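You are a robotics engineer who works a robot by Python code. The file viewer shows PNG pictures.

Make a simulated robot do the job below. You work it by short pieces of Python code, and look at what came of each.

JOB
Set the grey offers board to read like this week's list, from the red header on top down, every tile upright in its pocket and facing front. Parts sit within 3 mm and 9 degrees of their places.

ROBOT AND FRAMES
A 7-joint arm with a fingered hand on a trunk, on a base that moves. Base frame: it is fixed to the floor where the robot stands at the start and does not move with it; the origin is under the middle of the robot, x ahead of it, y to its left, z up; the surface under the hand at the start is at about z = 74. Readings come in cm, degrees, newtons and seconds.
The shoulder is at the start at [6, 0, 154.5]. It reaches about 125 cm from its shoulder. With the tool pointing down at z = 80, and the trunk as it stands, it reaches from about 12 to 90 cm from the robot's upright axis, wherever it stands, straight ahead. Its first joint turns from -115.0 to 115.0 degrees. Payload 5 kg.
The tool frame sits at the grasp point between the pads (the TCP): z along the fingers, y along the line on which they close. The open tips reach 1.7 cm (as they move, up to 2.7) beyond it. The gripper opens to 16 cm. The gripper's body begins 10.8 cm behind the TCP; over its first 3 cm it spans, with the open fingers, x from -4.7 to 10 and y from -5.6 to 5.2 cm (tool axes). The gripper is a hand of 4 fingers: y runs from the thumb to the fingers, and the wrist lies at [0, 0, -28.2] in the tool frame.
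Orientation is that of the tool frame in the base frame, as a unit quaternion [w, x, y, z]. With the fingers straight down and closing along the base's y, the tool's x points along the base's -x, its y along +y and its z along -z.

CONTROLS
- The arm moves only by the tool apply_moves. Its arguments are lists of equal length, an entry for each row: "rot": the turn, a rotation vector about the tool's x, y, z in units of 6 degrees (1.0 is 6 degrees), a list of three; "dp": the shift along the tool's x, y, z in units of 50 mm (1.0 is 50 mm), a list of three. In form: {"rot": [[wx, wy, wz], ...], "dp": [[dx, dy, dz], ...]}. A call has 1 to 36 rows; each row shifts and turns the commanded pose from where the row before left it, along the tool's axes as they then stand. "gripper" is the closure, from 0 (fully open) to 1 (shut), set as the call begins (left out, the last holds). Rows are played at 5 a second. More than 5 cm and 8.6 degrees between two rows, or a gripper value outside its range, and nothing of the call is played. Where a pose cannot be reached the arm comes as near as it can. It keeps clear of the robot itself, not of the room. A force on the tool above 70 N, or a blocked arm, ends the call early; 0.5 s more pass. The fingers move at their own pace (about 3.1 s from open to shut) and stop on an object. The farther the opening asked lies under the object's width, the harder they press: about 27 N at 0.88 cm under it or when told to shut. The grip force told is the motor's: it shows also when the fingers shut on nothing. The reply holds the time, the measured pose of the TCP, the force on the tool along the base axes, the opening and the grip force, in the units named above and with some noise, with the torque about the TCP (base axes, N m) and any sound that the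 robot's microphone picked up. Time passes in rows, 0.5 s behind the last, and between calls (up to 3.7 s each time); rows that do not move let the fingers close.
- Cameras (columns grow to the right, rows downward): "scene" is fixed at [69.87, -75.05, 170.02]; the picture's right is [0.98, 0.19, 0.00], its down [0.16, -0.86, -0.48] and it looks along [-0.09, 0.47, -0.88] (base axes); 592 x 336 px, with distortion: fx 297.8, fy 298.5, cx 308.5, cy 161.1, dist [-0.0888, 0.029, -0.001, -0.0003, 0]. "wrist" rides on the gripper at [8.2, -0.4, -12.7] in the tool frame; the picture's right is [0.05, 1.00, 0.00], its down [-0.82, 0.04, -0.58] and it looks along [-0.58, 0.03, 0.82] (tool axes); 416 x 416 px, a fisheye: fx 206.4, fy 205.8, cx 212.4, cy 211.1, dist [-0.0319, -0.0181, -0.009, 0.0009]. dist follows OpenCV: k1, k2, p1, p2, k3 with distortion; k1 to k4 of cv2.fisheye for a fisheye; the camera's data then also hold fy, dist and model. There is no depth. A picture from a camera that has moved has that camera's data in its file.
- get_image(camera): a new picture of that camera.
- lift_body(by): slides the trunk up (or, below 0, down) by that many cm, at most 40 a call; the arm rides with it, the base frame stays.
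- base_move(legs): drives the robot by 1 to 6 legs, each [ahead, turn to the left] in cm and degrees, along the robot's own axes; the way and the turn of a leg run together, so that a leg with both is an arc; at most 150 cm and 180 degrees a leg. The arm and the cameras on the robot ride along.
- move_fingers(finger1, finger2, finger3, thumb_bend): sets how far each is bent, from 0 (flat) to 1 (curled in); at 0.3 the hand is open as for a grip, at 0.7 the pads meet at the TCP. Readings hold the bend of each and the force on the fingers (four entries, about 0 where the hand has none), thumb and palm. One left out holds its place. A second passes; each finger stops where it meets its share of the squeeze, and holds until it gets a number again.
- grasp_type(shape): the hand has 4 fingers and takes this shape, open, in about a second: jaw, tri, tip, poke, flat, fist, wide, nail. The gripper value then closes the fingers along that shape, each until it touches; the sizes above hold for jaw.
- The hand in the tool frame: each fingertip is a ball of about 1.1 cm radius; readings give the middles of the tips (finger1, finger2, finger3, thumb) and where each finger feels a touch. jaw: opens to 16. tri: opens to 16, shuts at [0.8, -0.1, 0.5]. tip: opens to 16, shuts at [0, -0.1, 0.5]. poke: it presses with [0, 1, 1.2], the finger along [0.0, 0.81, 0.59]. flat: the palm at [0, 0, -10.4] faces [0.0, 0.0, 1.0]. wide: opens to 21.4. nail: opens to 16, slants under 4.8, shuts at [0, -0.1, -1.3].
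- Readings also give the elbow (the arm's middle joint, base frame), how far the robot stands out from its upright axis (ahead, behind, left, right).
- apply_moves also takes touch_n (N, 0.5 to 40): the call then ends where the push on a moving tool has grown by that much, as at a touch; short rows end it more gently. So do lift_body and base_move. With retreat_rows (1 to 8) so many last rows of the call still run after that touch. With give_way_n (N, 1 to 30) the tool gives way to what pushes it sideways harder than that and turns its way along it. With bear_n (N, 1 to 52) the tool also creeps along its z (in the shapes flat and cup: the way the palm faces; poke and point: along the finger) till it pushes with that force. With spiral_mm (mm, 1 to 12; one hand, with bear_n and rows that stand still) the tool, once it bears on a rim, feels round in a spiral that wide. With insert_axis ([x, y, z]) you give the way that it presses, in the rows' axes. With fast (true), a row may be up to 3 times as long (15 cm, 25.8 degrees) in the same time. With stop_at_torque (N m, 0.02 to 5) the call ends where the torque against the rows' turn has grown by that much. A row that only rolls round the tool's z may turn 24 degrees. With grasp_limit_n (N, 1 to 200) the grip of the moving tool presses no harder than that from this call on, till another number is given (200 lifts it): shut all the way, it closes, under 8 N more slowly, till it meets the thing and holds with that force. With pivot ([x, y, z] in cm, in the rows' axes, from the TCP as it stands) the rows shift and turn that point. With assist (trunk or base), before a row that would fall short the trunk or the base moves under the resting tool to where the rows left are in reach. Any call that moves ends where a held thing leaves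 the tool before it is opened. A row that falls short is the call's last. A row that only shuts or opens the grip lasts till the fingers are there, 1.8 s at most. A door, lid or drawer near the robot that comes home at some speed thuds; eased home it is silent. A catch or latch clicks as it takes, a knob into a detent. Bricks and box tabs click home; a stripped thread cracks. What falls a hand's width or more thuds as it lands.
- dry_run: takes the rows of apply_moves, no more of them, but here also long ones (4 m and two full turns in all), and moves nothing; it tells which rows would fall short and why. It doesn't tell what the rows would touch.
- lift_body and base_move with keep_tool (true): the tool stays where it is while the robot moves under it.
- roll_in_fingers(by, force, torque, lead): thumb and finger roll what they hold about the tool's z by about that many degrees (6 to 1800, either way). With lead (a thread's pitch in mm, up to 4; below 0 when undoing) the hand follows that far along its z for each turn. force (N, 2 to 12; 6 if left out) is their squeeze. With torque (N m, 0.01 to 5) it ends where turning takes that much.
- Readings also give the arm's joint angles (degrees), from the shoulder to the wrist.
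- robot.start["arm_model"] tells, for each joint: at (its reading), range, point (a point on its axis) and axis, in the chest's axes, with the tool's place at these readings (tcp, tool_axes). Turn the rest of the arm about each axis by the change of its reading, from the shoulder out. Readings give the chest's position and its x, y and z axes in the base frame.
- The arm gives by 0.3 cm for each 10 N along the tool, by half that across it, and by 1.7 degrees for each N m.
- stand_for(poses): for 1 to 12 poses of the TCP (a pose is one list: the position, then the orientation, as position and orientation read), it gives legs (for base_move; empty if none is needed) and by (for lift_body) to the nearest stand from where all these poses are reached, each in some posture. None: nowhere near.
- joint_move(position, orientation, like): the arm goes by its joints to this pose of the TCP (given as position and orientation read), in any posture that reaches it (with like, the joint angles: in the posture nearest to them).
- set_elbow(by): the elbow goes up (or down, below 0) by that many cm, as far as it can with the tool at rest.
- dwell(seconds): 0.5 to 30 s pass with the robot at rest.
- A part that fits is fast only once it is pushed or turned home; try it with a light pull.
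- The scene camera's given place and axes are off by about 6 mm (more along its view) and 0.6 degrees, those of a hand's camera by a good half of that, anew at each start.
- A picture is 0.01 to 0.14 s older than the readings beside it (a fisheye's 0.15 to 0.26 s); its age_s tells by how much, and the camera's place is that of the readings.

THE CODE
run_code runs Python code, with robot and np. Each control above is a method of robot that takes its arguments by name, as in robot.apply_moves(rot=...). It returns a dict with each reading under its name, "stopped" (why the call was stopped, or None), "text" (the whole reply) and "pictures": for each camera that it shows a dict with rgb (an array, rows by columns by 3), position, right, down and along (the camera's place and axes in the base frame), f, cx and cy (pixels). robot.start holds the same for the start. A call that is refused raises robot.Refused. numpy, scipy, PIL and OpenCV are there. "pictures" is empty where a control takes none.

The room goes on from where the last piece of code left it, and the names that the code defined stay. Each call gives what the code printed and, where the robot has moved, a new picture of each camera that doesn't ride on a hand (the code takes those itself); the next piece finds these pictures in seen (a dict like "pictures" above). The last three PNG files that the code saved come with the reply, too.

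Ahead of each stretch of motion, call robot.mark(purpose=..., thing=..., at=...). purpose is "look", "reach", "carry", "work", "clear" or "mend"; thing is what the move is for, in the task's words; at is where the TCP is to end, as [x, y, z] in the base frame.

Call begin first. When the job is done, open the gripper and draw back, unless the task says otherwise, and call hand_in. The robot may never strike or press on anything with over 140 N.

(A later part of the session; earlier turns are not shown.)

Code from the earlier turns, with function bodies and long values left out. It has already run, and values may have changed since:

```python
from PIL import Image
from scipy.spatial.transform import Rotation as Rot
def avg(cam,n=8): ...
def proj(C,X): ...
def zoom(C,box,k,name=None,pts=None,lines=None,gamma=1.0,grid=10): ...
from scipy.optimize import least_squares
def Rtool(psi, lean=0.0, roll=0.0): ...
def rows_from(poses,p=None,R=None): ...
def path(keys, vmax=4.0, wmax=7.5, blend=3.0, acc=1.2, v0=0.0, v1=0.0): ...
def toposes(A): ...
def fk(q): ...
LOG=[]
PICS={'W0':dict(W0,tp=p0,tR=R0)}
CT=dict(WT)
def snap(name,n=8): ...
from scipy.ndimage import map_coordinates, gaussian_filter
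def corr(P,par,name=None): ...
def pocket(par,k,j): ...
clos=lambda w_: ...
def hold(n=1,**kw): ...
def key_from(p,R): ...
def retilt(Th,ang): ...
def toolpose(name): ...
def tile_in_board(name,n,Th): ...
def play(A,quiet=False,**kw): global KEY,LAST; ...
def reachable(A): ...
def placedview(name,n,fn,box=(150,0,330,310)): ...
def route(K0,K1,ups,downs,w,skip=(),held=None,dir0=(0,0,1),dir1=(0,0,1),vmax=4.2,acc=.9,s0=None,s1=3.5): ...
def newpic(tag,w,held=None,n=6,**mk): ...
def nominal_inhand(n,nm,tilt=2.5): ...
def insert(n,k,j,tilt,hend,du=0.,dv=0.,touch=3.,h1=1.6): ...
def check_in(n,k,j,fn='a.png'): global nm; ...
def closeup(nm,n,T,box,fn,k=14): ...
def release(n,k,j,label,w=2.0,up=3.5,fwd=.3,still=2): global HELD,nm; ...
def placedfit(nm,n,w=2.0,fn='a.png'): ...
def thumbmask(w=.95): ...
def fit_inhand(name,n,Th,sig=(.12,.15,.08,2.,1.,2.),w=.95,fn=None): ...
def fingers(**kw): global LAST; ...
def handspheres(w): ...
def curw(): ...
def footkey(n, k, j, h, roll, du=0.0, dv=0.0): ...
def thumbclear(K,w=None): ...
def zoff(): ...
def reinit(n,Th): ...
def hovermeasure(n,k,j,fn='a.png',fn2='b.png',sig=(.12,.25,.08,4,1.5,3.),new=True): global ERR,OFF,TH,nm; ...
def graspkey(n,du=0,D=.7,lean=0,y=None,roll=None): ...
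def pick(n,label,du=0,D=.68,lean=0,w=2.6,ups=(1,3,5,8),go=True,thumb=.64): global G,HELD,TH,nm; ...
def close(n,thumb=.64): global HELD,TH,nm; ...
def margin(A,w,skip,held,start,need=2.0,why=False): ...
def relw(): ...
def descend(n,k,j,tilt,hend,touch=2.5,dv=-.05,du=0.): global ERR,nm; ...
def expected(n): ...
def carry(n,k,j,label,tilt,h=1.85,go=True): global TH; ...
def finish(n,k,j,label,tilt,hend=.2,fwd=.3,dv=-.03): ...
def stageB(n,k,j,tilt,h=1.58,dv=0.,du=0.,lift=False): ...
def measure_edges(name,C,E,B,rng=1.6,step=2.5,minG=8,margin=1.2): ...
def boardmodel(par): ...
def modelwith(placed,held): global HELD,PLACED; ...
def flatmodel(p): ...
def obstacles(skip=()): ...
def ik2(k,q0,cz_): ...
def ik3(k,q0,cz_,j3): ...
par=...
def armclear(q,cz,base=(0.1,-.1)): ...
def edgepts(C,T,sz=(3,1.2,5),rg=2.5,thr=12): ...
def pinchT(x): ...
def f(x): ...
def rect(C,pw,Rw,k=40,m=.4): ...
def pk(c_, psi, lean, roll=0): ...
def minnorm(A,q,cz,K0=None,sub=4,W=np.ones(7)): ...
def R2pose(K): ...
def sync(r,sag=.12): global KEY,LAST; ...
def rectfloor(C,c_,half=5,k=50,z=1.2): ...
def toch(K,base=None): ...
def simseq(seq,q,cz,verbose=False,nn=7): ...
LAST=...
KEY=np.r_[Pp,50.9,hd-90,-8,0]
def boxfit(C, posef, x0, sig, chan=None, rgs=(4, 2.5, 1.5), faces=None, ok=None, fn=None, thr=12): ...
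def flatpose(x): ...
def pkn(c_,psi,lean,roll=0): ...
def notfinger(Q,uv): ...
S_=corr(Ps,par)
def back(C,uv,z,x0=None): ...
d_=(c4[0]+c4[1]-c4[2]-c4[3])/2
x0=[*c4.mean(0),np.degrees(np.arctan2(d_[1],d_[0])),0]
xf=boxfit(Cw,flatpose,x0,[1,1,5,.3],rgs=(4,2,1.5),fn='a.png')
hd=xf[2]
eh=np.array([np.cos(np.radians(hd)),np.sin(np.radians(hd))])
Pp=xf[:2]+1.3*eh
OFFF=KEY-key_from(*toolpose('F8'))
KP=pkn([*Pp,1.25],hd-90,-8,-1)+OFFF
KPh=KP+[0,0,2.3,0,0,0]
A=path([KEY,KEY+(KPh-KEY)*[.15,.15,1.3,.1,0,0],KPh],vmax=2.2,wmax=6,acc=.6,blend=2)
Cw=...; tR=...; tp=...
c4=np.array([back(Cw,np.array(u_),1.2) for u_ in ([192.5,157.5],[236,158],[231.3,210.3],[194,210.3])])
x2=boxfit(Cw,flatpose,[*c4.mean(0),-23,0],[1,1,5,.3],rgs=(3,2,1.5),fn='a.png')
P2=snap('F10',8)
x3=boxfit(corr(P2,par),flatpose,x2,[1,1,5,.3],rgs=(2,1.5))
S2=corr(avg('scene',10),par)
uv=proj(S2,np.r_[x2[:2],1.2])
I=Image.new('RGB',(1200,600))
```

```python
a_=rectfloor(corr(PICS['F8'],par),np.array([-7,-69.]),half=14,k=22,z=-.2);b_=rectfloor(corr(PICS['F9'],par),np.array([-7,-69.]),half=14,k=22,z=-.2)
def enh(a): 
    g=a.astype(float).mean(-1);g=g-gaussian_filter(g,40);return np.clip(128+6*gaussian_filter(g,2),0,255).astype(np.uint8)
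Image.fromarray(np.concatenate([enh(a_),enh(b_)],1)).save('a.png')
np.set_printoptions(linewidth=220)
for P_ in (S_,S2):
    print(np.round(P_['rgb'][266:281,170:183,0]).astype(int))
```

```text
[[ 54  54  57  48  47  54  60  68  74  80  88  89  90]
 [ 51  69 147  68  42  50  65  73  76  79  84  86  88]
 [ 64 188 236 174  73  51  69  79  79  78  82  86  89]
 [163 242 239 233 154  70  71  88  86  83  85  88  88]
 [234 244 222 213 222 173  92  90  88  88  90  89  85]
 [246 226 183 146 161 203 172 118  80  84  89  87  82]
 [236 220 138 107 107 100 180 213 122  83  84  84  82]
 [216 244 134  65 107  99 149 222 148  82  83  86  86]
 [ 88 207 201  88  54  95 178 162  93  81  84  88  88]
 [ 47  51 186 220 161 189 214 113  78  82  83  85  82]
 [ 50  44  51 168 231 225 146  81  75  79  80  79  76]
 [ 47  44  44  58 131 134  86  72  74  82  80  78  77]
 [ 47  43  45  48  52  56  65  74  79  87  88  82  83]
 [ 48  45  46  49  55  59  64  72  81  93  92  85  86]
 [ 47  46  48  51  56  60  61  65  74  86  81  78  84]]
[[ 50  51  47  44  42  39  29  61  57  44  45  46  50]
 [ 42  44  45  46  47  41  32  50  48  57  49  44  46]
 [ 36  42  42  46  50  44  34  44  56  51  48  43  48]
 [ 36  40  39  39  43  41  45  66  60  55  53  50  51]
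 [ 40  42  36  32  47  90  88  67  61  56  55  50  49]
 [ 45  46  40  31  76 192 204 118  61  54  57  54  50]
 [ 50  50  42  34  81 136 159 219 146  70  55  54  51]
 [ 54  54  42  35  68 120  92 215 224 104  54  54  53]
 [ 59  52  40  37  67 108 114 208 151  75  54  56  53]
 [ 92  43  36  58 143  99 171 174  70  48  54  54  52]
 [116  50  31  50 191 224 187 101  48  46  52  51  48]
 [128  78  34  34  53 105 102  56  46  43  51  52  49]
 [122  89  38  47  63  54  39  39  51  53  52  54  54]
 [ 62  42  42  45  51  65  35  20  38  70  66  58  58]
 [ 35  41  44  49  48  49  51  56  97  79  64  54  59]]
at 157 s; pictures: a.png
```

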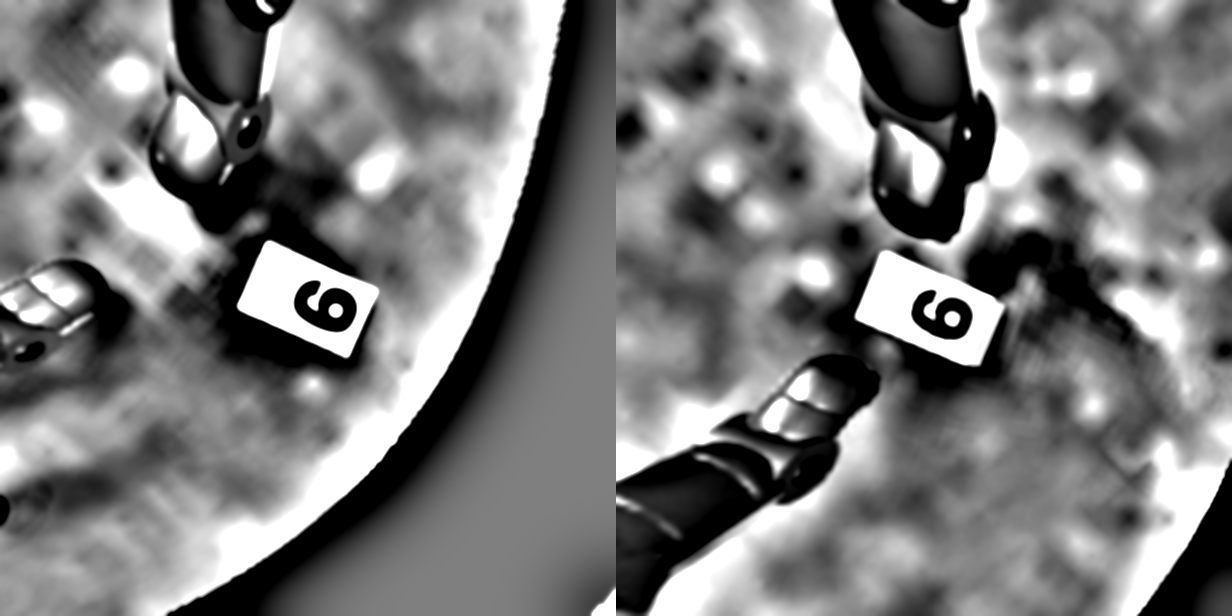

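```python
xf=x3;hd=xf[2];eh=np.array([np.cos(np.radians(hd)),np.sin(np.radians(hd))]);Pp=xf[:2]+1.3*eh
OFFF=KEY-key_from(*toolpose('F10'));print(OFFF)
KP=pkn([*Pp,1.25],hd-90,-8,-1)+OFFF;print(KP-KEY)
A=[KEY+(KP-KEY)*[.45,.45,.03,.5,.5,.5],KEY+(KP-KEY)*[.85,.85,.12,1,1,1]]+[KP+[0,0,z,0,0,0] for z in (1.6,1.2,.8,.45,.15,-.1,-.35,-.6)]
robot.mark(purpose='mend',thing='fallen 9',at=KP[:3].tolist())
r=play(A,touch_n=2.0);print(r.get('touch'),r['bend'])
Pw=snap('F11',8);Cw=corr(Pw,par);tp,tR=toolpose('F11')
x2=boxfit(Cw,flatpose,xf,[1,1,5,.1],rgs=(4,2,1.5),fn='a.png')
p_,R_=flatpose(x2);print('pinch point on face in tool',tR.T@(p_+R_@[0,.6,1.2]-tp),np.degrees(Rot.from_matrix(tR.T@R_).as_euler('xyz')))
zoom(Pw,(110,120,330,300),4.2,'b.png',gamma=.8,grid=20)
```

```text
[ 0.04 -0.14  0.05  0.06 -0.07 -0.35]
[ 1.05 -0.37 -2.38  1.08 -0.04  0.05]
t 158.9 STOP: stopped in row 9: the force on the tool changed by as much as was aske p [-5.23, -69.69, 0.02] err [-0.12  0.13 -0.  ] F [-0.4, 0.5, 1.5] w 4.4 ff [0.0, 0.0, 0.0, 0.1, 1.0, 0.1]
   j [-18.0, 89.3, -9.8, 69.0, 6.5, 25.7, 33.0] tips [[2.97, 12.4, -1.5], [-0.02, 3.28, -1.21], [-2.97, 12.56, -1.49], [0.01, -3.49, -1.34]] [None, None, None, [0.83, -2.68, -0.27]]
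[None, None, None, [0.83, -2.68, -0.27]] [0.02, 0.63, 0.02, 0.46]
boxfit n 56 rms 0.31 [ -6.24 -69.22 -23.61  -0.27] sd [0.03 0.01 0.26 0.04]
pinch point on face in tool [ 0.03  0.01 -0.95] [-82.16  -1.09  90.33]
at 159 s; pictures: scene, a.png, b.png
```

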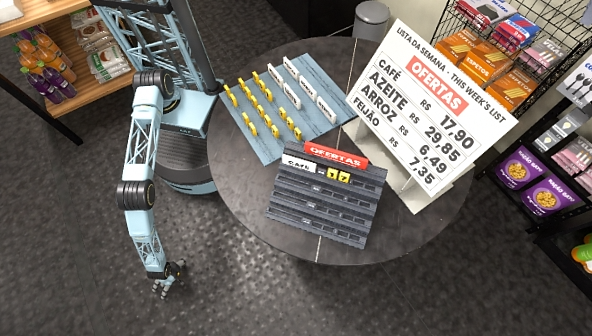

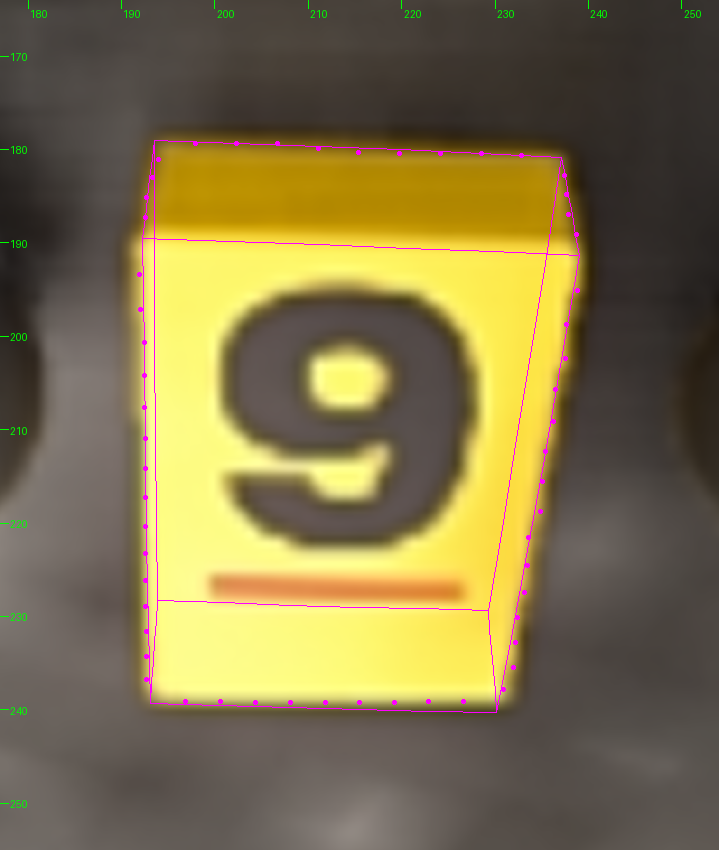

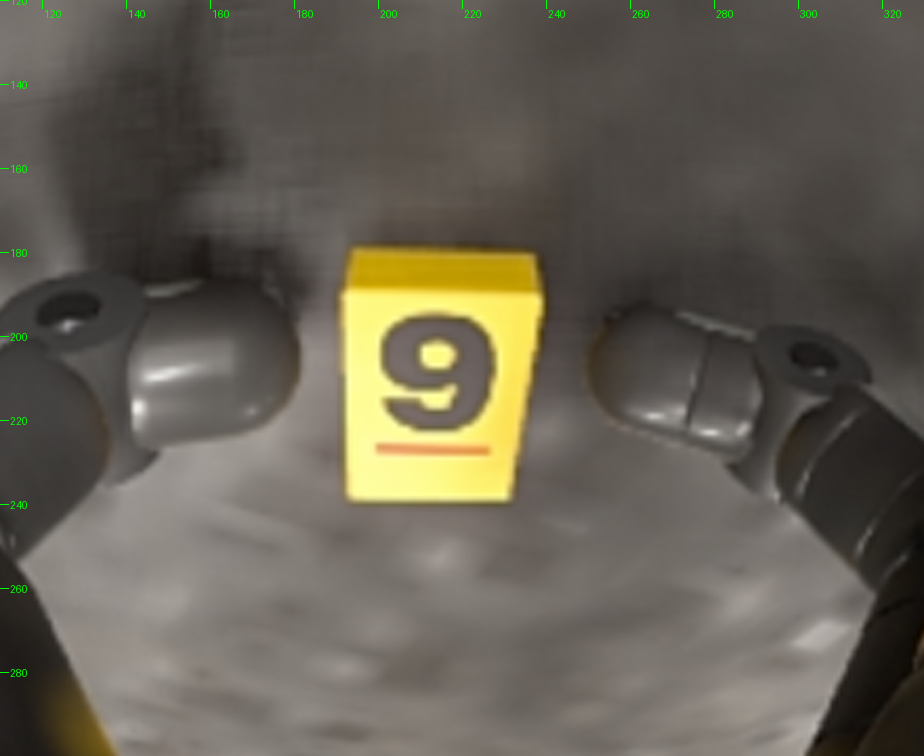

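```python
r=hold(1,gripper=1,grasp_limit_n=7,bear_n=3);print(r['text'])
Pw=snap('F12',8);Cw=corr(Pw,par);tp,tR=toolpose('F12')
zoom(Pw,(110,120,330,300),4.2,'b.png',gamma=.8,grid=20)
```

```text
t 161.0   p [-5.43, -70.05, -0.03] err [-0.32 -0.23 -0.05] F [-1.6, -3.1, 5.7] w 2.57 ff [2.8, 5.4, 1.8, 0.1, 6.4, 0.1]
   j [-18.3, 89.3, -10.0, 69.4, 6.6, 24.7, 33.3] tips [[3.02, 11.71, -0.89], [-0.1, 2.17, -1.18], [-3.0, 10.56, -0.07], [0.04, -2.66, -1.41]] [[3.24, 11.72, -0.04], [-0.05, 1.45, -1.15], [-2.88, 10.55, 0.81], [0.07, -1.59, -1.14]]
time: 161.0
position: [-5.43, -70.05, -0.03]
orientation: [0.005, 0.977, -0.202, -0.069]
contact_force: [-1.6, -3.1, 5.7]
wrist_torque: [-0.46, 0.14, 0.0]
gripper_width: 2.57
gripper_force: 7.2
shape: nail
bend: [0.08, 0.7, 0.18, 0.53]
finger forces: [2.8, 5.4, 1.8, 0.1, 6.4, 0.1]
fingertips: [[3.02, 11.71, -0.89], [-0.1, 2.17, -1.18], [-3.0, 10.56, -0.07], [0.04, -2.66, -1.41]]
touch: [[3.24, 11.72, -0.04], [-0.05, 1.45, -1.15], [-2.88, 10.55, 0.81], [0.07, -1.59, -1.14]]
joint angles: [-18.3, 89.3, -10.0, 69.4, 6.6, 24.7, 33.3]
elbow: [-0.34, -48.64, 68.54]
joints allow a turn about the tool's z of: [80.0, -250.0]
trunk travel left (down, up): [-7.7, 91.3]
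robot x, y, heading: [-13.79, 5.51, -91.9]
stands out: [89.0, 31.0, 35.0, 35.0]
chest position: [-13.64, 5.45, 72.21]
chest axes: [[-0.0316, -0.9995, 0.0002], [0.9995, -0.0316, -0.0001], [0.0001, 0.0002, 1.0]]
at 161 s; pictures: scene, b.png
```

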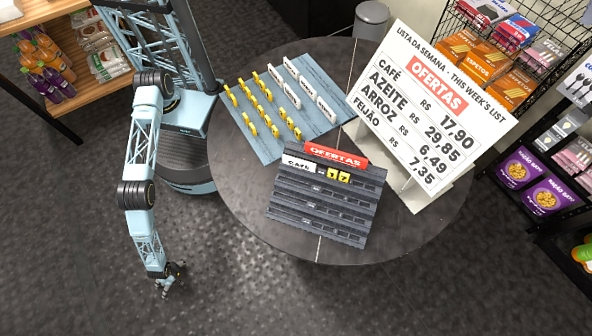

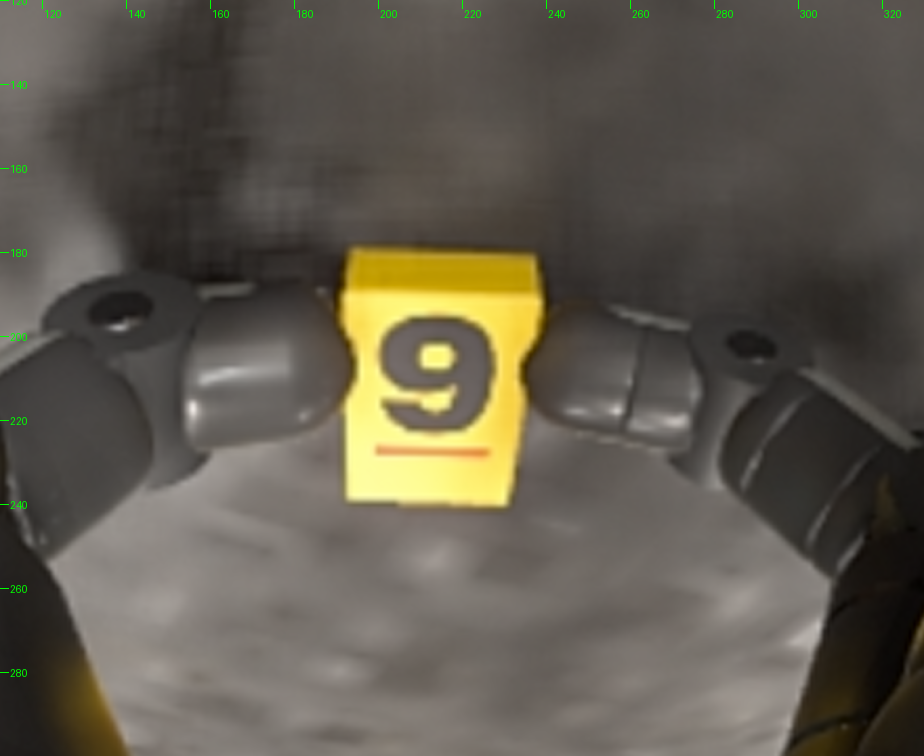

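```python
c0=KEY[:3]+Rtool(*KEY[3:])@[0,.05,-1.3];ps0=KEY[3];print(c0,KEY)
def standpath(dx,dps,L=77,dy=0):
    ey=np.array([-eh[1],eh[0]]);S2_=c0[:2]+dx*eh+dy*ey
    ks=[KEY,KEY+[0,0,3.0,0,0,0],pkn([*(c0[:2]+(S2_-c0[:2])*.45),6.3],ps0+dps*.45,30,-2.5),pkn([*S2_,5.5],ps0+dps,L,-3.5)]
    A=list(path(ks,vmax=2.5,wmax=6.5,acc=.45,blend=[1.5,6]));return A,S2_
q0=np.array(LAST['joint angles'])
for dx,dps,dy in ((0,0,0),(6,0,0),(10,10,0),(6,15,0),(0,-20,0),(6,-20,0),(10,20,4),(4,-40,0)):
    A,S2_=standpath(dx,dps,dy=dy);rot,dp=rows_from(toposes(A+[A[-1]-[0,0,2,0,0,0]]));t_=robot.dry_run(rot=rot,dp=dp)['text'].split('\n')[0]
    q=minnorm([toch(K) for K in A],q0,72.2,K0=toch(KEY),sub=1)[-1]
    print(dx,dps,dy,len(A),t_[:160],np.round(q),np.round(fk(q)[2][3]+[0,0,72.2]))
```

```text
[ -4.95 -69.91   1.31] [  -5.11  -69.82    0.02 -113.04   -8.07   -1.35]
0 0 0 20 would fall short: row 11 (row 11: the arm would meet the robot's body; short by 0.1 cm and 5.0 degrees; another posture of the arm reaches the last pose; with a [ 55. 131.  68.  65. -16.  41. -38.] [ 30. -28.  38.]
6 0 0 20 every row is in reach [ 49. 133.  72.  62. -16.  39. -38.] [ 33. -24.  37.]
10 10 0 20 would fall short: row 13 (row 13: the arm would meet the robot's body; short by 0.3 cm and 2.0 degrees; the last pose is in reach with the trunk moved by -5.0 c [ 36. 129.  72.  50.  -9.  50. -40.] [ 39. -19.  40.]
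6 15 0 20 would fall short: row 13 (row 13: the arm would meet the robot's body; short by 0.3 cm and 3.0 degrees; the last pose is in reach with the trunk moved by -5.0 c [ 36. 126.  68.  47.  -8.  58. -41.] [ 40. -20.  41.]
0 -20 0 20 every row is in reach [ 71. 144.  71.  78. -34.  21. -29.] [ 19. -26.  31.]
6 -20 0 20 every row is in reach [ 63. 146.  76.  76. -36.  18. -27.] [ 22. -22.  30.]
10 20 4 20 would fall short: row 21 (row 21: the arm would meet the robot's body; short by 1.0 cm and 0.0 degrees; the last pose is in reach with the trunk moved by -5.0 c [ 33. 127.  68.  48.  -9.  58. -41.] [ 41. -18.  41.]
4 -40 0 21 every row is in reach [ 69. 146.  65.  84. -82. -13.  24.] [ 19. -23.  30.]
at 161 s; pictures: scene
```

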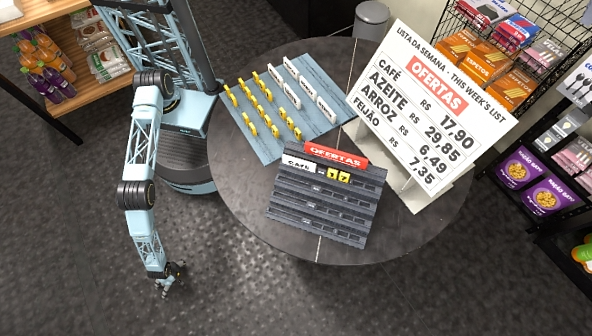

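```python
res={}
for dx,dps in ((6,-12),(4,-14),(8,-14),(6,-20)):
    A,S2_=standpath(dx,dps);K_=A[-1]
    more=[K_-[0,0,2,0,0,0],K_+[0,0,5,0,-7,0],np.r_[S2_,11,K_[3]-45,35,0],np.r_[S2_,10,K_[3]-90,0,0],np.r_[S2_,4,K_[3]-90,0,0]]
    rot,dp=rows_from(toposes(A+more));t_=robot.dry_run(rot=rot,dp=dp)['text'].split('\n')[0];print(dx,dps,len(A),t_[:200]);res[dx,dps]=t_.startswith('every')
```

```text
6 -12 20 would fall short: row 21 (row 21: the arm would meet the robot's body; short by 1.0 cm and 0.0 degrees; another posture of the arm reaches the last pose; with assist the robot looks for a place from w
4 -14 20 would fall short: row 24 (row 24: the arm would meet the robot's body; short by 0.3 cm and 16.0 degrees; another posture of the arm reaches the last pose; with assist the robot looks for a place from 
8 -14 20 would fall short: row 21 (row 21: the arm would meet the robot's body; short by 0.7 cm and 0.0 degrees; another posture of the arm reaches the last pose; with assist the robot looks for a place from w
6 -20 20 every row is in reach
at 161 s; pictures: scene
```

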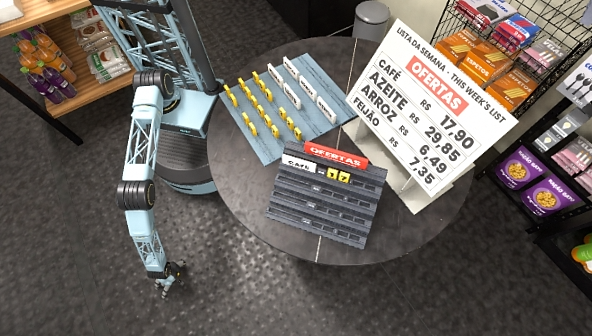

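```python
def fulltest(dx,dps,dy=0):
    A,S2_=standpath(dx,dps,dy=dy);K_=A[-1]
    more=[K_-[0,0,2.3,0,0,0],K_+[0,0,5,0,-7,0],np.r_[S2_,11,K_[3]-45,35,0],np.r_[S2_,10,K_[3]-90,0,0],np.r_[S2_,4,K_[3]-90,0,0]]
    rot,dp=rows_from(toposes(A+more));t_=robot.dry_run(rot=rot,dp=dp)['text'].split('\n')[0]
    return 'ok' if t_.startswith('every') else t_[18:24]+'/%d'%len(A)
for dy in (0,4):
  for dps in (-20,-26,-32,-40):
    print(dy,dps,[fulltest(dx,dps,dy) for dx in (0,3,6,9)])
```

```text
0 -20 ['ok', 'ok', 'ok', 'ok']
0 -26 ['ok', 'ok', 'ok', 'ok']
0 -32 ['ok', 'ok', 'ok', 'ok']
0 -40 ['ok', 'ok', 'ok', 'ok']
4 -20 ['ok', 'ok', 'ok', 'ok']
4 -26 ['ok', 'ok', 'ok', 'ok']
4 -32 ['ok', 'ok', 'ok', 'ok']
4 -40 ['ok', 'ok', 'ok', 'ok']
at 161 s; pictures: scene
```

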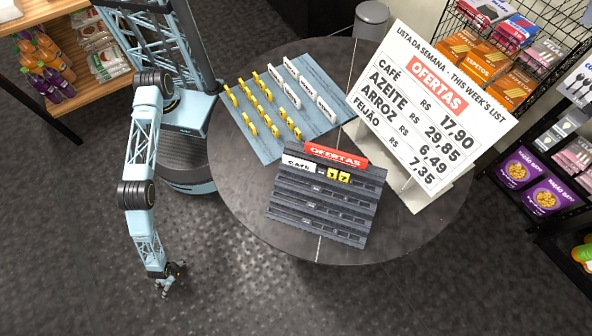

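```python
A,S2_=standpath(3,-28)
robot.mark(purpose='mend',thing='fallen 9',at=(A[-1][:3]-[0,0,1.6]).tolist())
r=play(A);print(r['bend'],r['elbow'],r['orientation'])
Pw=snap('F13',6);Cw=corr(Pw,par);tp,tR=toolpose('F13');print(key_from(tp,tR),KEY)
zoom(Pw,(60,60,380,380),2.9,'b.png',gamma=.8,grid=20)
Ctw=corr(dict(CT,rgb=Pw['rgb']),par)
Rk=Rtool(0,-8,-1);R0n=Rk.T@flatpose([0,0,90,0])[1]
def nailT(x):
    R=Rot.from_rotvec(np.radians(x[3:])).as_matrix()@R0n;return np.array([0,0,-1.0])+x[:3]-R@[0,.6,1.2],R
okn=lambda Q,uv:~((uv[:,1]>186)&(uv[:,1]<224)&(abs(Q[:,0])>1.4))
xn=boxfit(Ctw,nailT,np.zeros(6),[.4,.3,.3,4,8,4],rgs=(5,3,1.5),fn='a.png',ok=okn)
TN=nailT(xn);Rw=tR@TN[1];pw=tp+tR@TN[0];print('tile key',key_from(pw,Rw),'foot',pw+5*Rw[:,2])
```

```text
t 166.8   p [-1.48, -72.01, 4.92] err [-0.11  0.04 -0.29] F [0.6, 1.6, -0.2] w 2.56 ff [0.0, 5.6, 0.1, 0.1, 5.5, 0.0]
   j [26.8, 106.8, 23.8, 80.5, -65.6, -58.5, 69.5] tips [[2.98, 9.44, 0.49], [-0.1, 2.17, -1.18], [-3.06, 9.48, 0.54], [0.04, -2.67, -1.42]] [None, [-0.03, 1.35, -1.12], None, [0.0, -1.63, -1.24]]
[0.27, 0.7, 0.27, 0.53] [-34.7, -42.12, 54.01] [0.288, 0.714, -0.322, 0.551]
[  -1.48  -71.83    4.99 -140.91   76.9    -3.29] [  -1.37  -72.05    5.21 -141.04   77.     -3.5 ]
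boxfit n 30 rms 0.26 [ 0.02 -0.01  0.06 -3.52  2.29 -0.51] sd [0.05 0.02 0.11 1.23 0.81 0.38]
tile key [ -1.58 -71.58   6.39 126.54   4.47  -2.64] foot [ -2.03 -71.63   1.41]
at 167 s; pictures: scene, b.png, a.png
```

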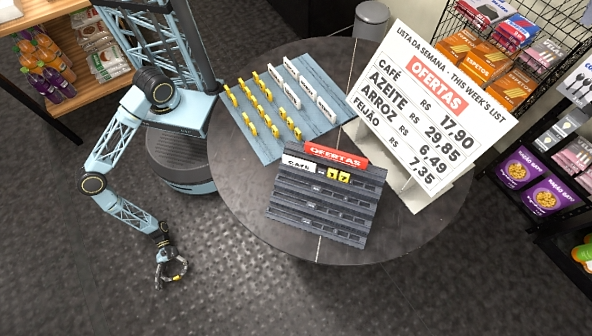

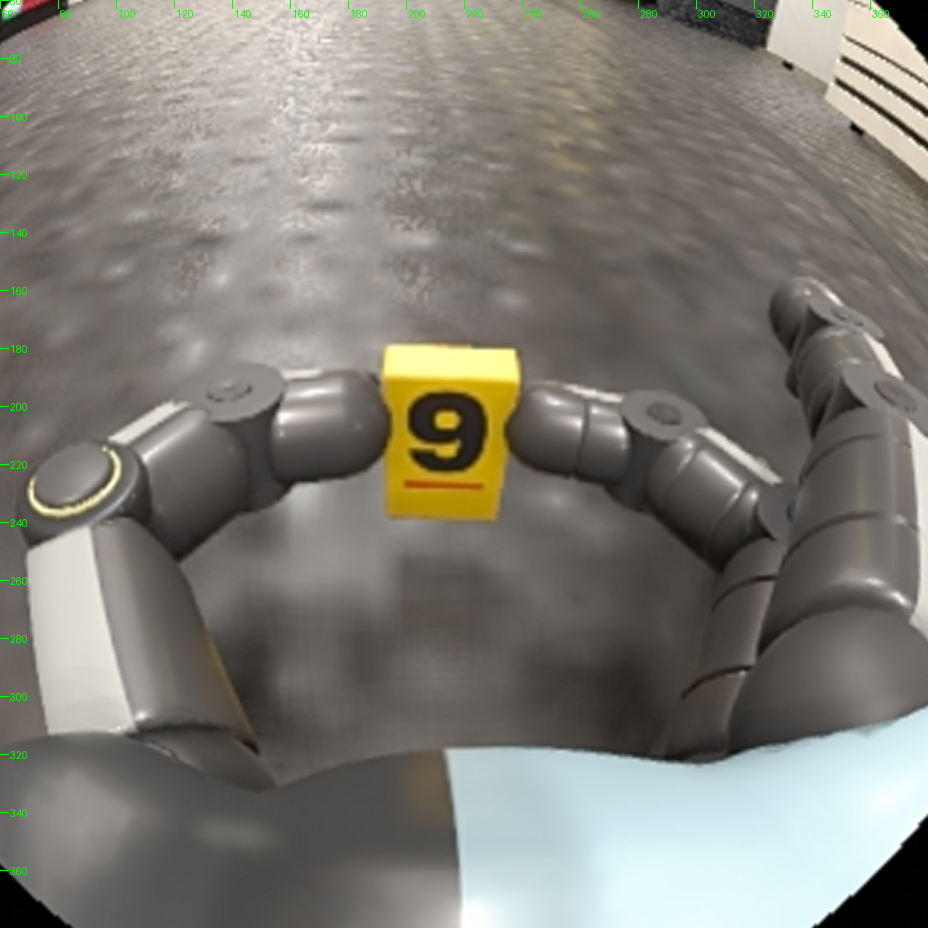

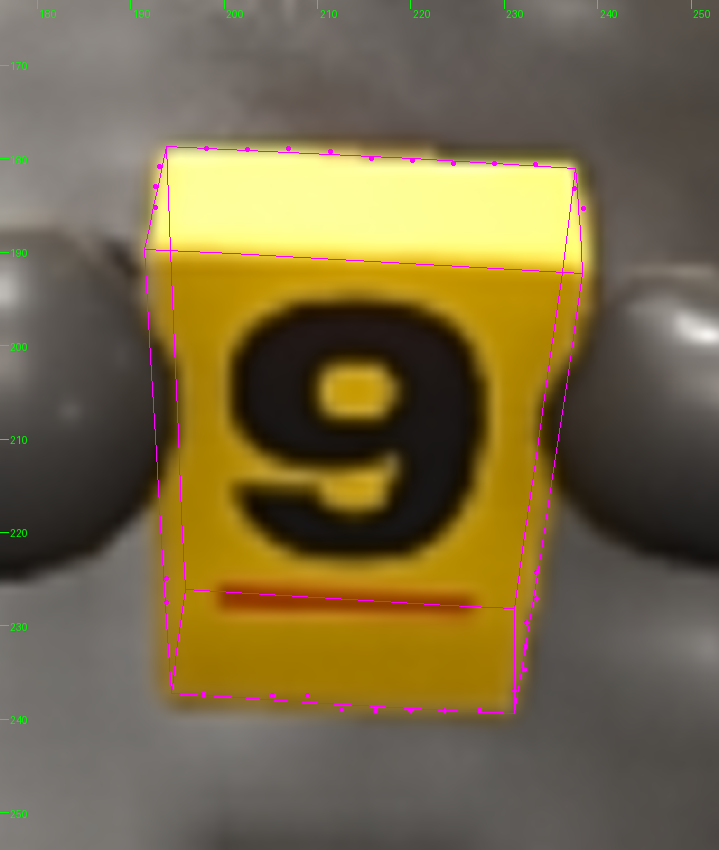

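```python
c1=KEY[:3]+Rtool(*KEY[3:])@[0,.05,-1.3]
A=[pkn(c1-[0,0,dz],KEY[3],L_,-3.5) for dz,L_ in ((.35,77.4),(.75,77.8),(1.05,78),(1.25,78),(1.42,78),(1.58,78),(1.74,78),(1.9,78))]
r=play(A,touch_n=1.8);print(r['bend'],r['wrist_torque'],r.get('touch'))
Pw=snap('F14',6);Cw=corr(Pw,par);tp,tR=toolpose('F14');print(key_from(tp,tR),KEY)
Ctw=corr(dict(CT,rgb=Pw['rgb']),par)
xn2=boxfit(Ctw,nailT,xn,[.4,.3,.3,4,8,4],rgs=(3,1.5),ok=okn)
TN=nailT(xn2);Rw=tR@TN[1];pw=tp+tR@TN[0];print('tile key',key_from(pw,Rw),'foot',pw+5*Rw[:,2])
I=Image.new('RGB',(1200,700));I.paste(zoom(PICS['F13'],(165,165,265,281),6,None,gamma=.8),(0,0));I.paste(zoom(Pw,(165,165,265,281),6,None,gamma=.8),(600,0));I.save('a.png')
```

```text
t 168.8 STOP: stopped in row 8: the force on the tool changed by as much as was aske p [-1.64, -72.04, 3.53] err [-0.28  0.01 -0.  ] F [0.3, 0.1, 2.4] w 2.56 ff [0.1, 6.1, 0.8, 0.0, 6.2, 0.0]
   j [23.7, 108.2, 20.9, 77.1, -64.3, -62.1, 72.2] tips [[2.98, 9.44, 0.49], [-0.1, 2.17, -1.18], [-3.06, 9.48, 0.54], [0.04, -2.67, -1.42]] [None, [0.01, 1.39, -1.21], [-3.97, 9.36, 0.65], [-0.01, -1.63, -1.3]]
[0.27, 0.7, 0.27, 0.53] [0.02, 0.02, 0.02] [None, [0.01, 1.39, -1.21], [-3.97, 9.36, 0.65], [-0.01, -1.63, -1.3]]
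[  -1.49  -71.93    3.47 -140.92   78.03   -3.35] [  -1.36  -72.05    3.53 -141.04   78.     -3.5 ]
boxfit n 30 rms 0.25 [ 0.03 -0.    0.03 -2.99  2.27  0.07] sd [0.05 0.02 0.12 1.19 0.84 0.4 ]
tile key [ -1.63 -71.64   4.89 127.02   3.82  -1.57] foot [ -1.98 -71.73  -0.1 ]
at 169 s; pictures: scene, a.png
```

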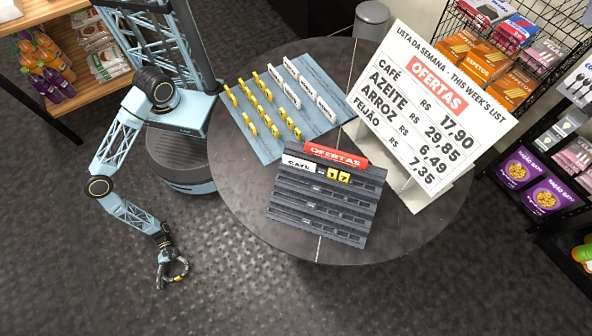

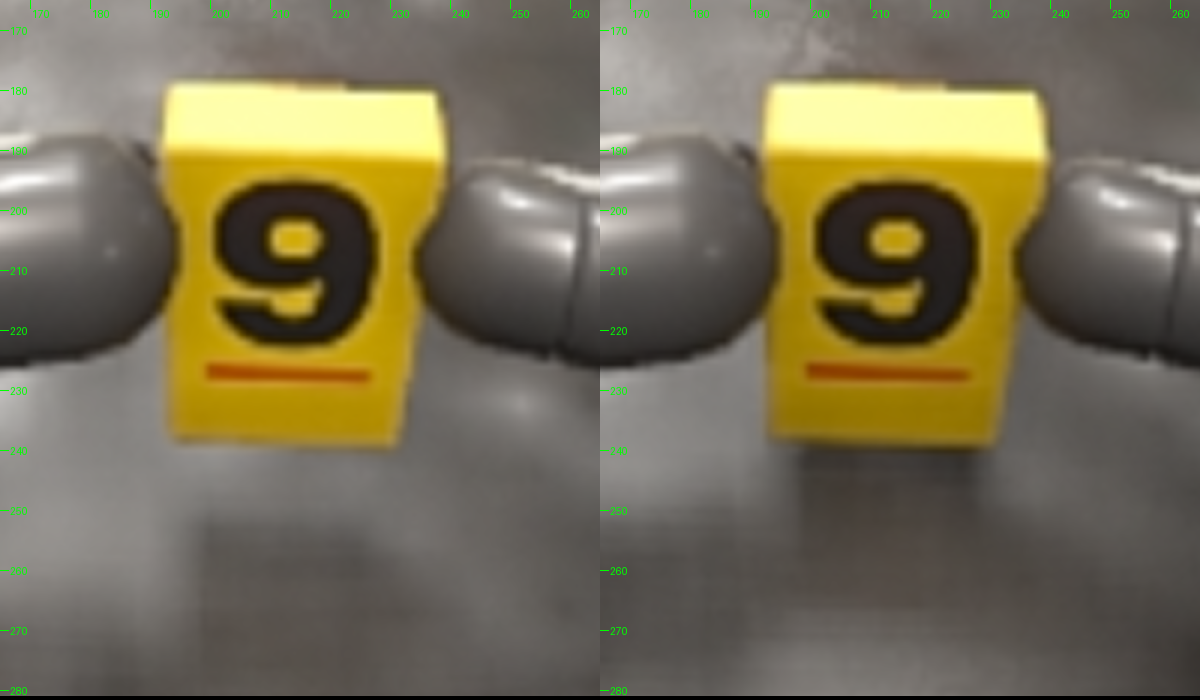

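```python
r=hold(1,gripper=clos(4.1));print(r['bend'],r['wrist_torque'],r.get('touch'))
Pw=snap('F15',6);Cw=corr(Pw,par);tp,tR=toolpose('F15')
def standpose(x): return np.array([x[0],x[1],x[3]+5.]),Rtool(x[2])
xs_=boxfit(Cw,standpose,[pw[0]-.15,pw[1]+.15,128,0],[.5,.5,5,.2],rgs=(5,3,1.5),fn='b.png')
zoom(Pw,(110,120,330,300),4.2,'a.png',gamma=.8,grid=20)
```

```text
t 170.5   p [-1.64, -72.04, 3.5] err [-0.28  0.01 -0.03] F [-0.2, 0.2, -0.7] w 4.05 ff [0.0, 0.0, 0.0, 0.1, 0.0, 0.0]
   j [23.7, 108.2, 20.9, 77.1, -64.4, -62.1, 72.3] tips [[3.03, 12.26, -1.48], [0.06, 3.13, -1.15], [-3.0, 12.41, -1.42], [-0.06, -3.3, -1.31]] 
[0.03, 0.64, 0.02, 0.5] [0.02, -0.03, 0.0] None
boxfit n 41 rms 0.31 [ -1.98 -71.7  129.51  -0.28] sd [0.02 0.04 0.94 0.04]
at 171 s; pictures: scene, b.png, a.png
```

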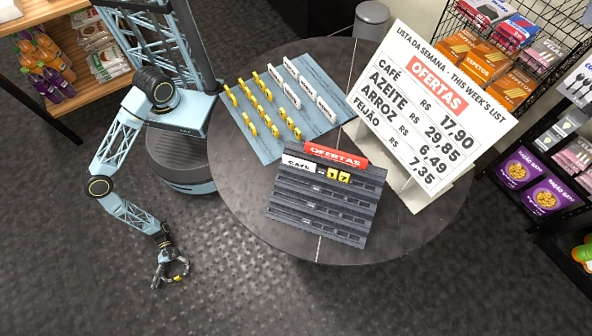

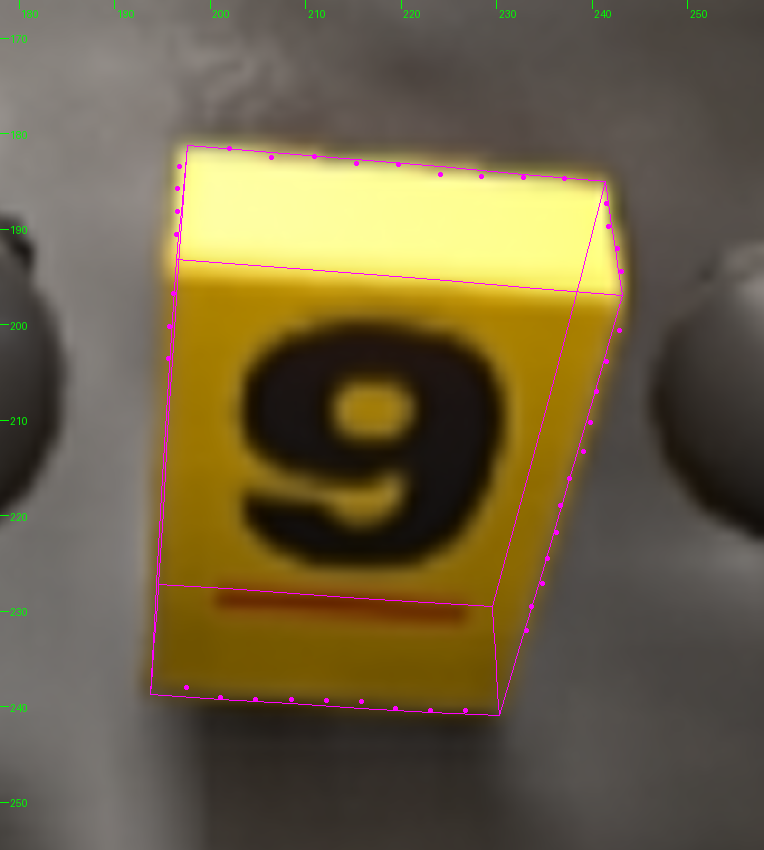

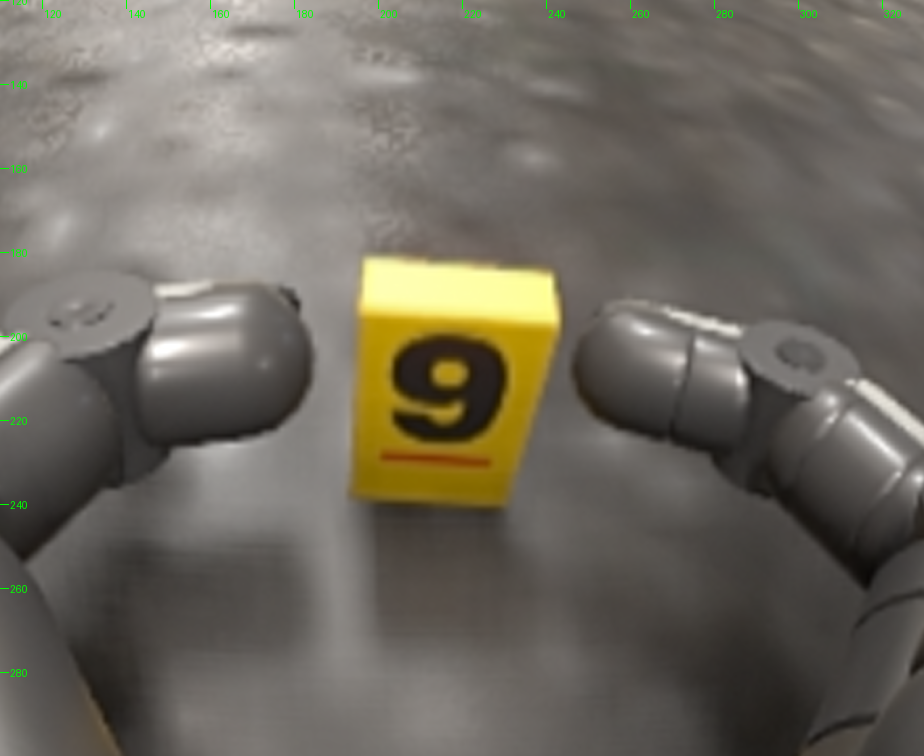

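```python
for i,r in enumerate(LOG[:40]):
    print(i,r['time'],r.get('shape'),r['bend'],r['fingertips'][1],r['fingertips'][3],r['fingertips'][0][1],'ff',r['finger forces'][1],r['finger forces'][4],'touch',(r.get('touch') or [None]*4)[1],(r.get('touch') or [None]*4)[3],'z',r['position'][2],'roll',round(key_from(np.zeros(3),Rot.from_quat(np.roll(r['orientation'],-1)).as_matrix())[5],1))
print([pocket(par,1,j) for j in ('w',0,1,2,3)],[pocket(par,k,3) for k in (1,2,3,4)])
```

```text
0 3.1 jaw [0.62, 0.62, 0.62, 0.62] [0.05, 2.62, 0.6] [-0.07, -2.82, 0.39] 2.61 ff 0.1 0.0 touch None None z 90.05 roll 0.0
1 4.9 jaw [0.62, 0.62, 0.62, 0.62] [0.02, 2.61, 0.66] [0.03, -2.91, 0.43] 2.67 ff 0.0 0.1 touch None None z 95.56 roll -0.3
2 12.0 jaw [0.62, 0.62, 0.62, 0.62] [0.02, 2.61, 0.66] [0.03, -2.91, 0.43] 2.67 ff 0.0 0.0 touch None None z 86.45 roll -3.5
3 13.6 jaw [0.62, 0.62, 0.62, 0.62] [0.02, 2.61, 0.66] [0.03, -2.91, 0.43] 2.67 ff 0.0 0.0 touch None None z 79.81 roll -3.6
4 14.9 jaw [0.68, 0.68, 0.68, 0.68] [0.04, 1.46, 0.62] [-0.02, -1.73, 0.41] 1.4 ff 3.5 10.5 touch [-0.01, 0.63, 0.68] [-0.02, -0.69, 0.43] z 79.78 roll -3.5
5 19.5 jaw [0.68, 0.68, 0.68, 0.67] [0.04, 1.46, 0.62] [-0.06, -1.77, 0.36] 1.4 ff 2.6 8.2 touch [0.05, 0.51, 0.6] [-0.02, -0.73, 0.4] z 93.24 roll -3.5
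6 22.3 jaw [0.69, 0.69, 0.69, 0.67] [0.04, 1.46, 0.62] [0.0, -1.68, 0.32] 1.4 ff 3.1 9.8 touch [-0.04, 0.5, 0.44] [0.01, -0.62, 0.48] z 90.57 roll -2.7
7 24.6 jaw [0.63, 0.63, 0.63, 0.63] [0.03, 2.37, 0.61] [0.06, -2.6, 0.4] 2.5 ff 0.0 0.0 touch None None z 94.67 roll -2.7
8 27.7 jaw [0.63, 0.63, 0.63, 0.63] [0.03, 2.37, 0.61] [0.06, -2.6, 0.4] 2.5 ff 0.0 0.0 touch None None z 79.52 roll -2.6
9 29.0 jaw [0.68, 0.68, 0.68, 0.67] [0.0, 1.39, 0.65] [0.04, -1.58, 0.39] 1.37 ff 3.5 10.1 touch [-0.03, 0.58, 0.52] [0.02, -0.63, 0.4] z 79.44 roll -2.6
10 32.5 jaw [0.68, 0.68, 0.69, 0.67] [0.0, 1.39, 0.65] [0.01, -1.7, 0.32] 1.37 ff 3.1 9.9 touch [0.03, 0.5, 0.5] [0.0, -0.68, 0.43] z 90.48 roll -0.1
11 34.4 jaw [0.69, 0.68, 0.68, 0.67] [0.0, 1.39, 0.65] [0.01, -1.7, 0.32] 1.37 ff 3.1 11.1 touch [0.07, 0.51, 0.47] [-0.03, -0.72, 0.4] z 88.5 roll -1.0
12 35.0 jaw [0.69, 0.68, 0.68, 0.67] [0.0, 1.39, 0.65] [0.01, -1.7, 0.32] 1.37 ff 3.0 10.9 touch [0.07, 0.52, 0.49] [-0.01, -0.72, 0.47] z 88.63 roll -0.9
13 36.6 jaw [0.69, 0.68, 0.68, 0.67] [0.0, 1.39, 0.65] [0.01, -1.7, 0.32] 1.37 ff 3.0 10.5 touch [-0.01, 0.45, 0.55] [-0.03, -0.76, 0.51] z 87.86 roll -0.9
14 39.0 jaw [0.65, 0.65, 0.65, 0.65] [0.02, 1.97, 0.52] [-0.08, -2.32, 0.39] 2.0 ff 0.1 0.0 touch None None z 91.29 roll -1.1
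15 42.1 jaw [0.63, 0.64, 0.64, 0.63] [0.02, 2.32, 0.61] [-0.03, -2.62, 0.41] 2.33 ff 0.1 0.1 touch None None z 79.38 roll -3.4
16 42.8 jaw [0.67, 0.67, 0.67, 0.67] [0.07, 1.63, 0.64] [-0.03, -1.89, 0.35] 1.71 ff 0.1 0.1 touch None None z 79.4 roll -3.3
17 43.5 jaw [0.71, 0.67, 0.71, 0.68] [0.06, 1.7, 0.68] [0.0, -1.25, 0.27] 0.96 ff 6.8 6.5 touch [-0.05, 0.88, 0.49] [0.02, -0.26, 0.5] z 79.4 roll -3.3
18 44.8 fingers [0.63, 0.7, 0.63, 0.67] [-0.02, 1.15, 0.6] [-0.01, -1.87, 0.49] 2.44 ff 6.6 6.8 touch [-0.04, 0.43, 0.66] [0.0, -0.82, 0.43] z 79.4 roll -3.3
19 48.9 fingers [0.63, 0.68, 0.63, 0.67] [-0.01, 1.35, 0.57] [0.01, -1.65, 0.16] 2.44 ff 8.0 7.9 touch [0.0, 0.65, 0.45] [0.02, -0.55, 0.32] z 89.73 roll 9.8
20 50.2 fingers [0.63, 0.71, 0.63, 0.64] [-0.04, 0.79, 0.4] [0.0, -2.34, 0.26] 2.44 ff 4.2 4.0 touch [0.0, -0.08, 0.45] [0.02, -1.29, 0.12] z 89.77 roll 9.7
21 50.9 fingers [0.63, 0.7, 0.63, 0.65] [0.04, 1.13, 0.47] [-0.07, -1.85, 0.28] 2.44 ff 7.4 7.2 touch [0.08, 0.38, 0.56] [0.02, -0.97, 0.28] z 89.13 roll 9.9
22 52.4 fingers [0.63, 0.7, 0.63, 0.65] [0.04, 1.13, 0.47] [0.1, -1.89, 0.24] 2.44 ff 7.7 7.5 touch [-0.09, 0.22, 0.49] [0.02, -0.89, 0.25] z 87.93 roll 8.4
23 54.1 jaw [0.65, 0.66, 0.65, 0.65] [0.09, 1.93, 0.54] [-0.05, -2.18, 0.36] 1.99 ff 0.0 0.0 touch None None z 91.25 roll 8.5
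24 57.9 jaw [0.63, 0.64, 0.64, 0.64] [0.07, 2.27, 0.68] [-0.02, -2.5, 0.52] 2.42 ff 0.0 0.0 touch None None z 79.41 roll -2.8
25 59.1 fingers [0.63, 0.73, 0.64, 0.64] [-0.04, 0.53, 0.03] [-0.04, -2.56, 0.48] 2.42 ff 2.8 3.1 touch [0.02, -0.38, 0.06] [-0.04, -1.64, 0.35] z 79.4 roll -2.6
26 59.4 fingers [0.63, 0.73, 0.64, 0.64] [-0.04, 0.53, 0.03] [-0.04, -2.56, 0.48] 2.42 ff 3.8 4.2 touch [-0.02, -0.43, 0.13] [0.0, -1.57, 0.31] z 79.4 roll -2.6
27 63.6 fingers [0.63, 0.73, 0.64, 0.64] [-0.04, 0.53, 0.03] [-0.04, -2.56, 0.48] 2.42 ff 4.2 4.3 touch [0.01, -0.47, 0.12] [0.0, -1.64, 0.38] z 89.25 roll 8.8
28 64.7 fingers [0.63, 0.73, 0.64, 0.64] [-0.04, 0.53, 0.03] [-0.04, -2.56, 0.48] 2.42 ff 4.2 4.2 touch [-0.06, -0.36, 0.14] [0.06, -1.63, 0.35] z 89.01 roll 14.6
29 66.3 fingers [0.63, 0.73, 0.64, 0.64] [-0.04, 0.53, 0.03] [-0.04, -2.56, 0.48] 2.42 ff 4.1 4.3 touch [-0.03, -0.33, 0.15] [0.03, -1.67, 0.29] z 87.72 roll 14.7
30 68.2 jaw [0.63, 0.64, 0.63, 0.63] [0.01, 2.27, 0.64] [-0.01, -2.58, 0.37] 2.42 ff 0.0 0.1 touch None None z 91.21 roll 14.7
31 72.9 jaw [0.64, 0.64, 0.63, 0.63] [0.01, 2.27, 0.64] [-0.01, -2.58, 0.37] 2.29 ff 0.0 0.0 touch None None z 79.37 roll -2.5
32 74.2 fingers [0.64, 0.74, 0.63, 0.64] [-0.02, 0.38, -0.22] [0.0, -2.73, 0.52] 2.29 ff 2.8 2.9 touch [0.12, -0.43, 0.23] [-0.03, -1.56, 0.31] z 79.38 roll -2.4
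33 79.0 fingers [0.64, 0.75, 0.63, 0.63] [0.03, 0.21, -0.18] [0.04, -2.63, 0.38] 2.29 ff 7.2 7.1 touch [0.04, -0.4, -0.14] [-0.02, -1.56, 0.17] z 89.34 roll 14.4
34 79.4 fingers [0.64, 0.75, 0.63, 0.63] [0.03, 0.21, -0.18] [0.04, -2.63, 0.38] 2.29 ff 7.2 7.1 touch [-0.09, -0.38, -0.08] [0.0, -1.63, 0.1] z 89.14 roll 13.7
35 80.8 fingers [0.64, 0.75, 0.63, 0.64] [0.04, 0.05, -0.16] [0.05, -2.64, 0.6] 2.29 ff 5.4 5.3 touch [-0.01, -0.46, 0.49] [-0.04, -1.8, 0.36] z 88.5 roll 13.4
36 82.2 fingers [0.64, 0.74, 0.63, 0.65] [0.04, 0.32, -0.19] [0.03, -2.47, 0.53] 2.29 ff 7.8 7.8 touch [-0.02, -0.23, 0.12] [-0.02, -1.45, 0.37] z 88.59 roll 16.6
37 83.8 fingers [0.64, 0.74, 0.63, 0.65] [0.04, 0.32, -0.19] [0.03, -2.47, 0.53] 2.29 ff 7.5 8.0 touch [-0.07, -0.34, 0.03] [-0.02, -1.49, 0.31] z 87.53 roll 16.3
38 85.5 jaw [0.63, 0.73, 0.63, 0.64] [0.06, 0.5, -0.17] [0.03, -2.83, 0.6] 2.34 ff 0.0 0.1 touch None None z 90.94 roll 16.3
39 89.3 jaw [0.63, 0.64, 0.63, 0.64] [-0.02, 2.35, 0.52] [0.01, -2.61, 0.37] 2.34 ff 0.0 0.0 touch None None z 95.88 roll 3.2
[array([ 6.42, -4.79, 82.98]), array([17.34, -4.79, 82.98]), array([21.12, -4.79, 82.98]), array([25.97, -4.79, 82.98]), array([29.76, -4.79, 82.98])] [array([29.76, -4.79, 82.98]), array([29.76, -9.58, 80.38]), array([ 29.76, -14.37,  77.77]), array([ 29.76, -19.16,  75.17])]
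at 171 s; pictures: none, as the robot has not moved
```

```python
def gkey(top,psi,D=.95,y=-.62,roll=4.,lean=0.):
    R=Rtool(psi,lean,roll);return np.r_[np.array(top)-[0,0,D]-R@[0,y,.5],psi,lean,roll]
fh=xs_[2];ef=np.array([np.cos(np.radians(fh)),np.sin(np.radians(fh)),0]);ey_=Rtool(KEY[3])[:,1]
G=gkey([xs_[0],xs_[1],5.05],fh-360);GH=G+[0,0,3.7,0,0,0];print(G)
k1=KEY+np.r_[2.4*ef+.2*ey_+[0,0,1.3],0,0,0];k2=np.r_[k1[:3]+[0,0,4.6]+.6*ef,KEY[3]-12,62,-2]
A=path([KEY,k1,k2,GH],vmax=2.6,wmax=7,acc=.4,blend=[1.3,4]);print(len(A));print(np.round(A[:8],2))
if reachable(list(A)+[G]):
    robot.mark(purpose='mend',thing='fallen 9',at=G[:3].tolist())
    r=play(A);print(r['elbow'])
    Pw=snap('F16',6);Cw=corr(Pw,par);tp,tR=toolpose('F16');print(key_from(tp,tR),KEY)
    xs2=boxfit(Cw,standpose,xs_,[.5,.5,5,.2],rgs=(5,3,1.5),fn='b.png')
    zoom(Pw,(110,80,330,300),4,'a.png',gamma=.8,grid=20)
```

```text
[  -2.4   -71.2     4.56 -230.49    0.      4.  ]
25
[[  -1.53  -71.88    3.66 -141.04   78.     -3.5 ]
 [  -1.92  -71.48    3.96 -141.04   78.     -3.5 ]
 [  -2.54  -70.84    4.47 -141.13   77.88   -3.49]
 [  -3.09  -70.27    5.48 -142.75   75.71   -3.29]
 [  -3.19  -70.15    6.59 -145.62   71.88   -2.93]
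 [  -3.29  -70.03    7.85 -149.17   67.29   -2.5 ]
 [  -3.35  -69.96    8.81 -153.59   62.37   -2.03]
 [  -3.35  -69.97    9.27 -158.4    57.82   -1.59]]
t 176.0   p [-2.64, -71.19, 8.32] err [-0.24  0.01  0.06] F [0.9, -0.3, -0.1] w 4.06 ff [0.1, 0.0, 0.1, 0.0, 0.1, 0.0]
   j [18.2, 89.5, 42.2, 81.0, 98.5, -39.4, 18.1] tips [[2.87, 12.38, -1.5], [0.06, 3.13, -1.15], [-3.0, 12.41, -1.42], [-0.06, -3.3, -1.31]] 
[-28.2, -48.46, 69.58]
[ -2.5  -71.15   8.33 129.74   0.05   4.18] [  -2.4   -71.2     8.26 -230.49    0.      4.  ]
boxfit n 56 rms 0.3 [ -1.84 -71.22 129.07  -0.44] sd [0.05 0.03 0.42 0.12]
at 176 s; pictures: scene, b.png, a.png
```

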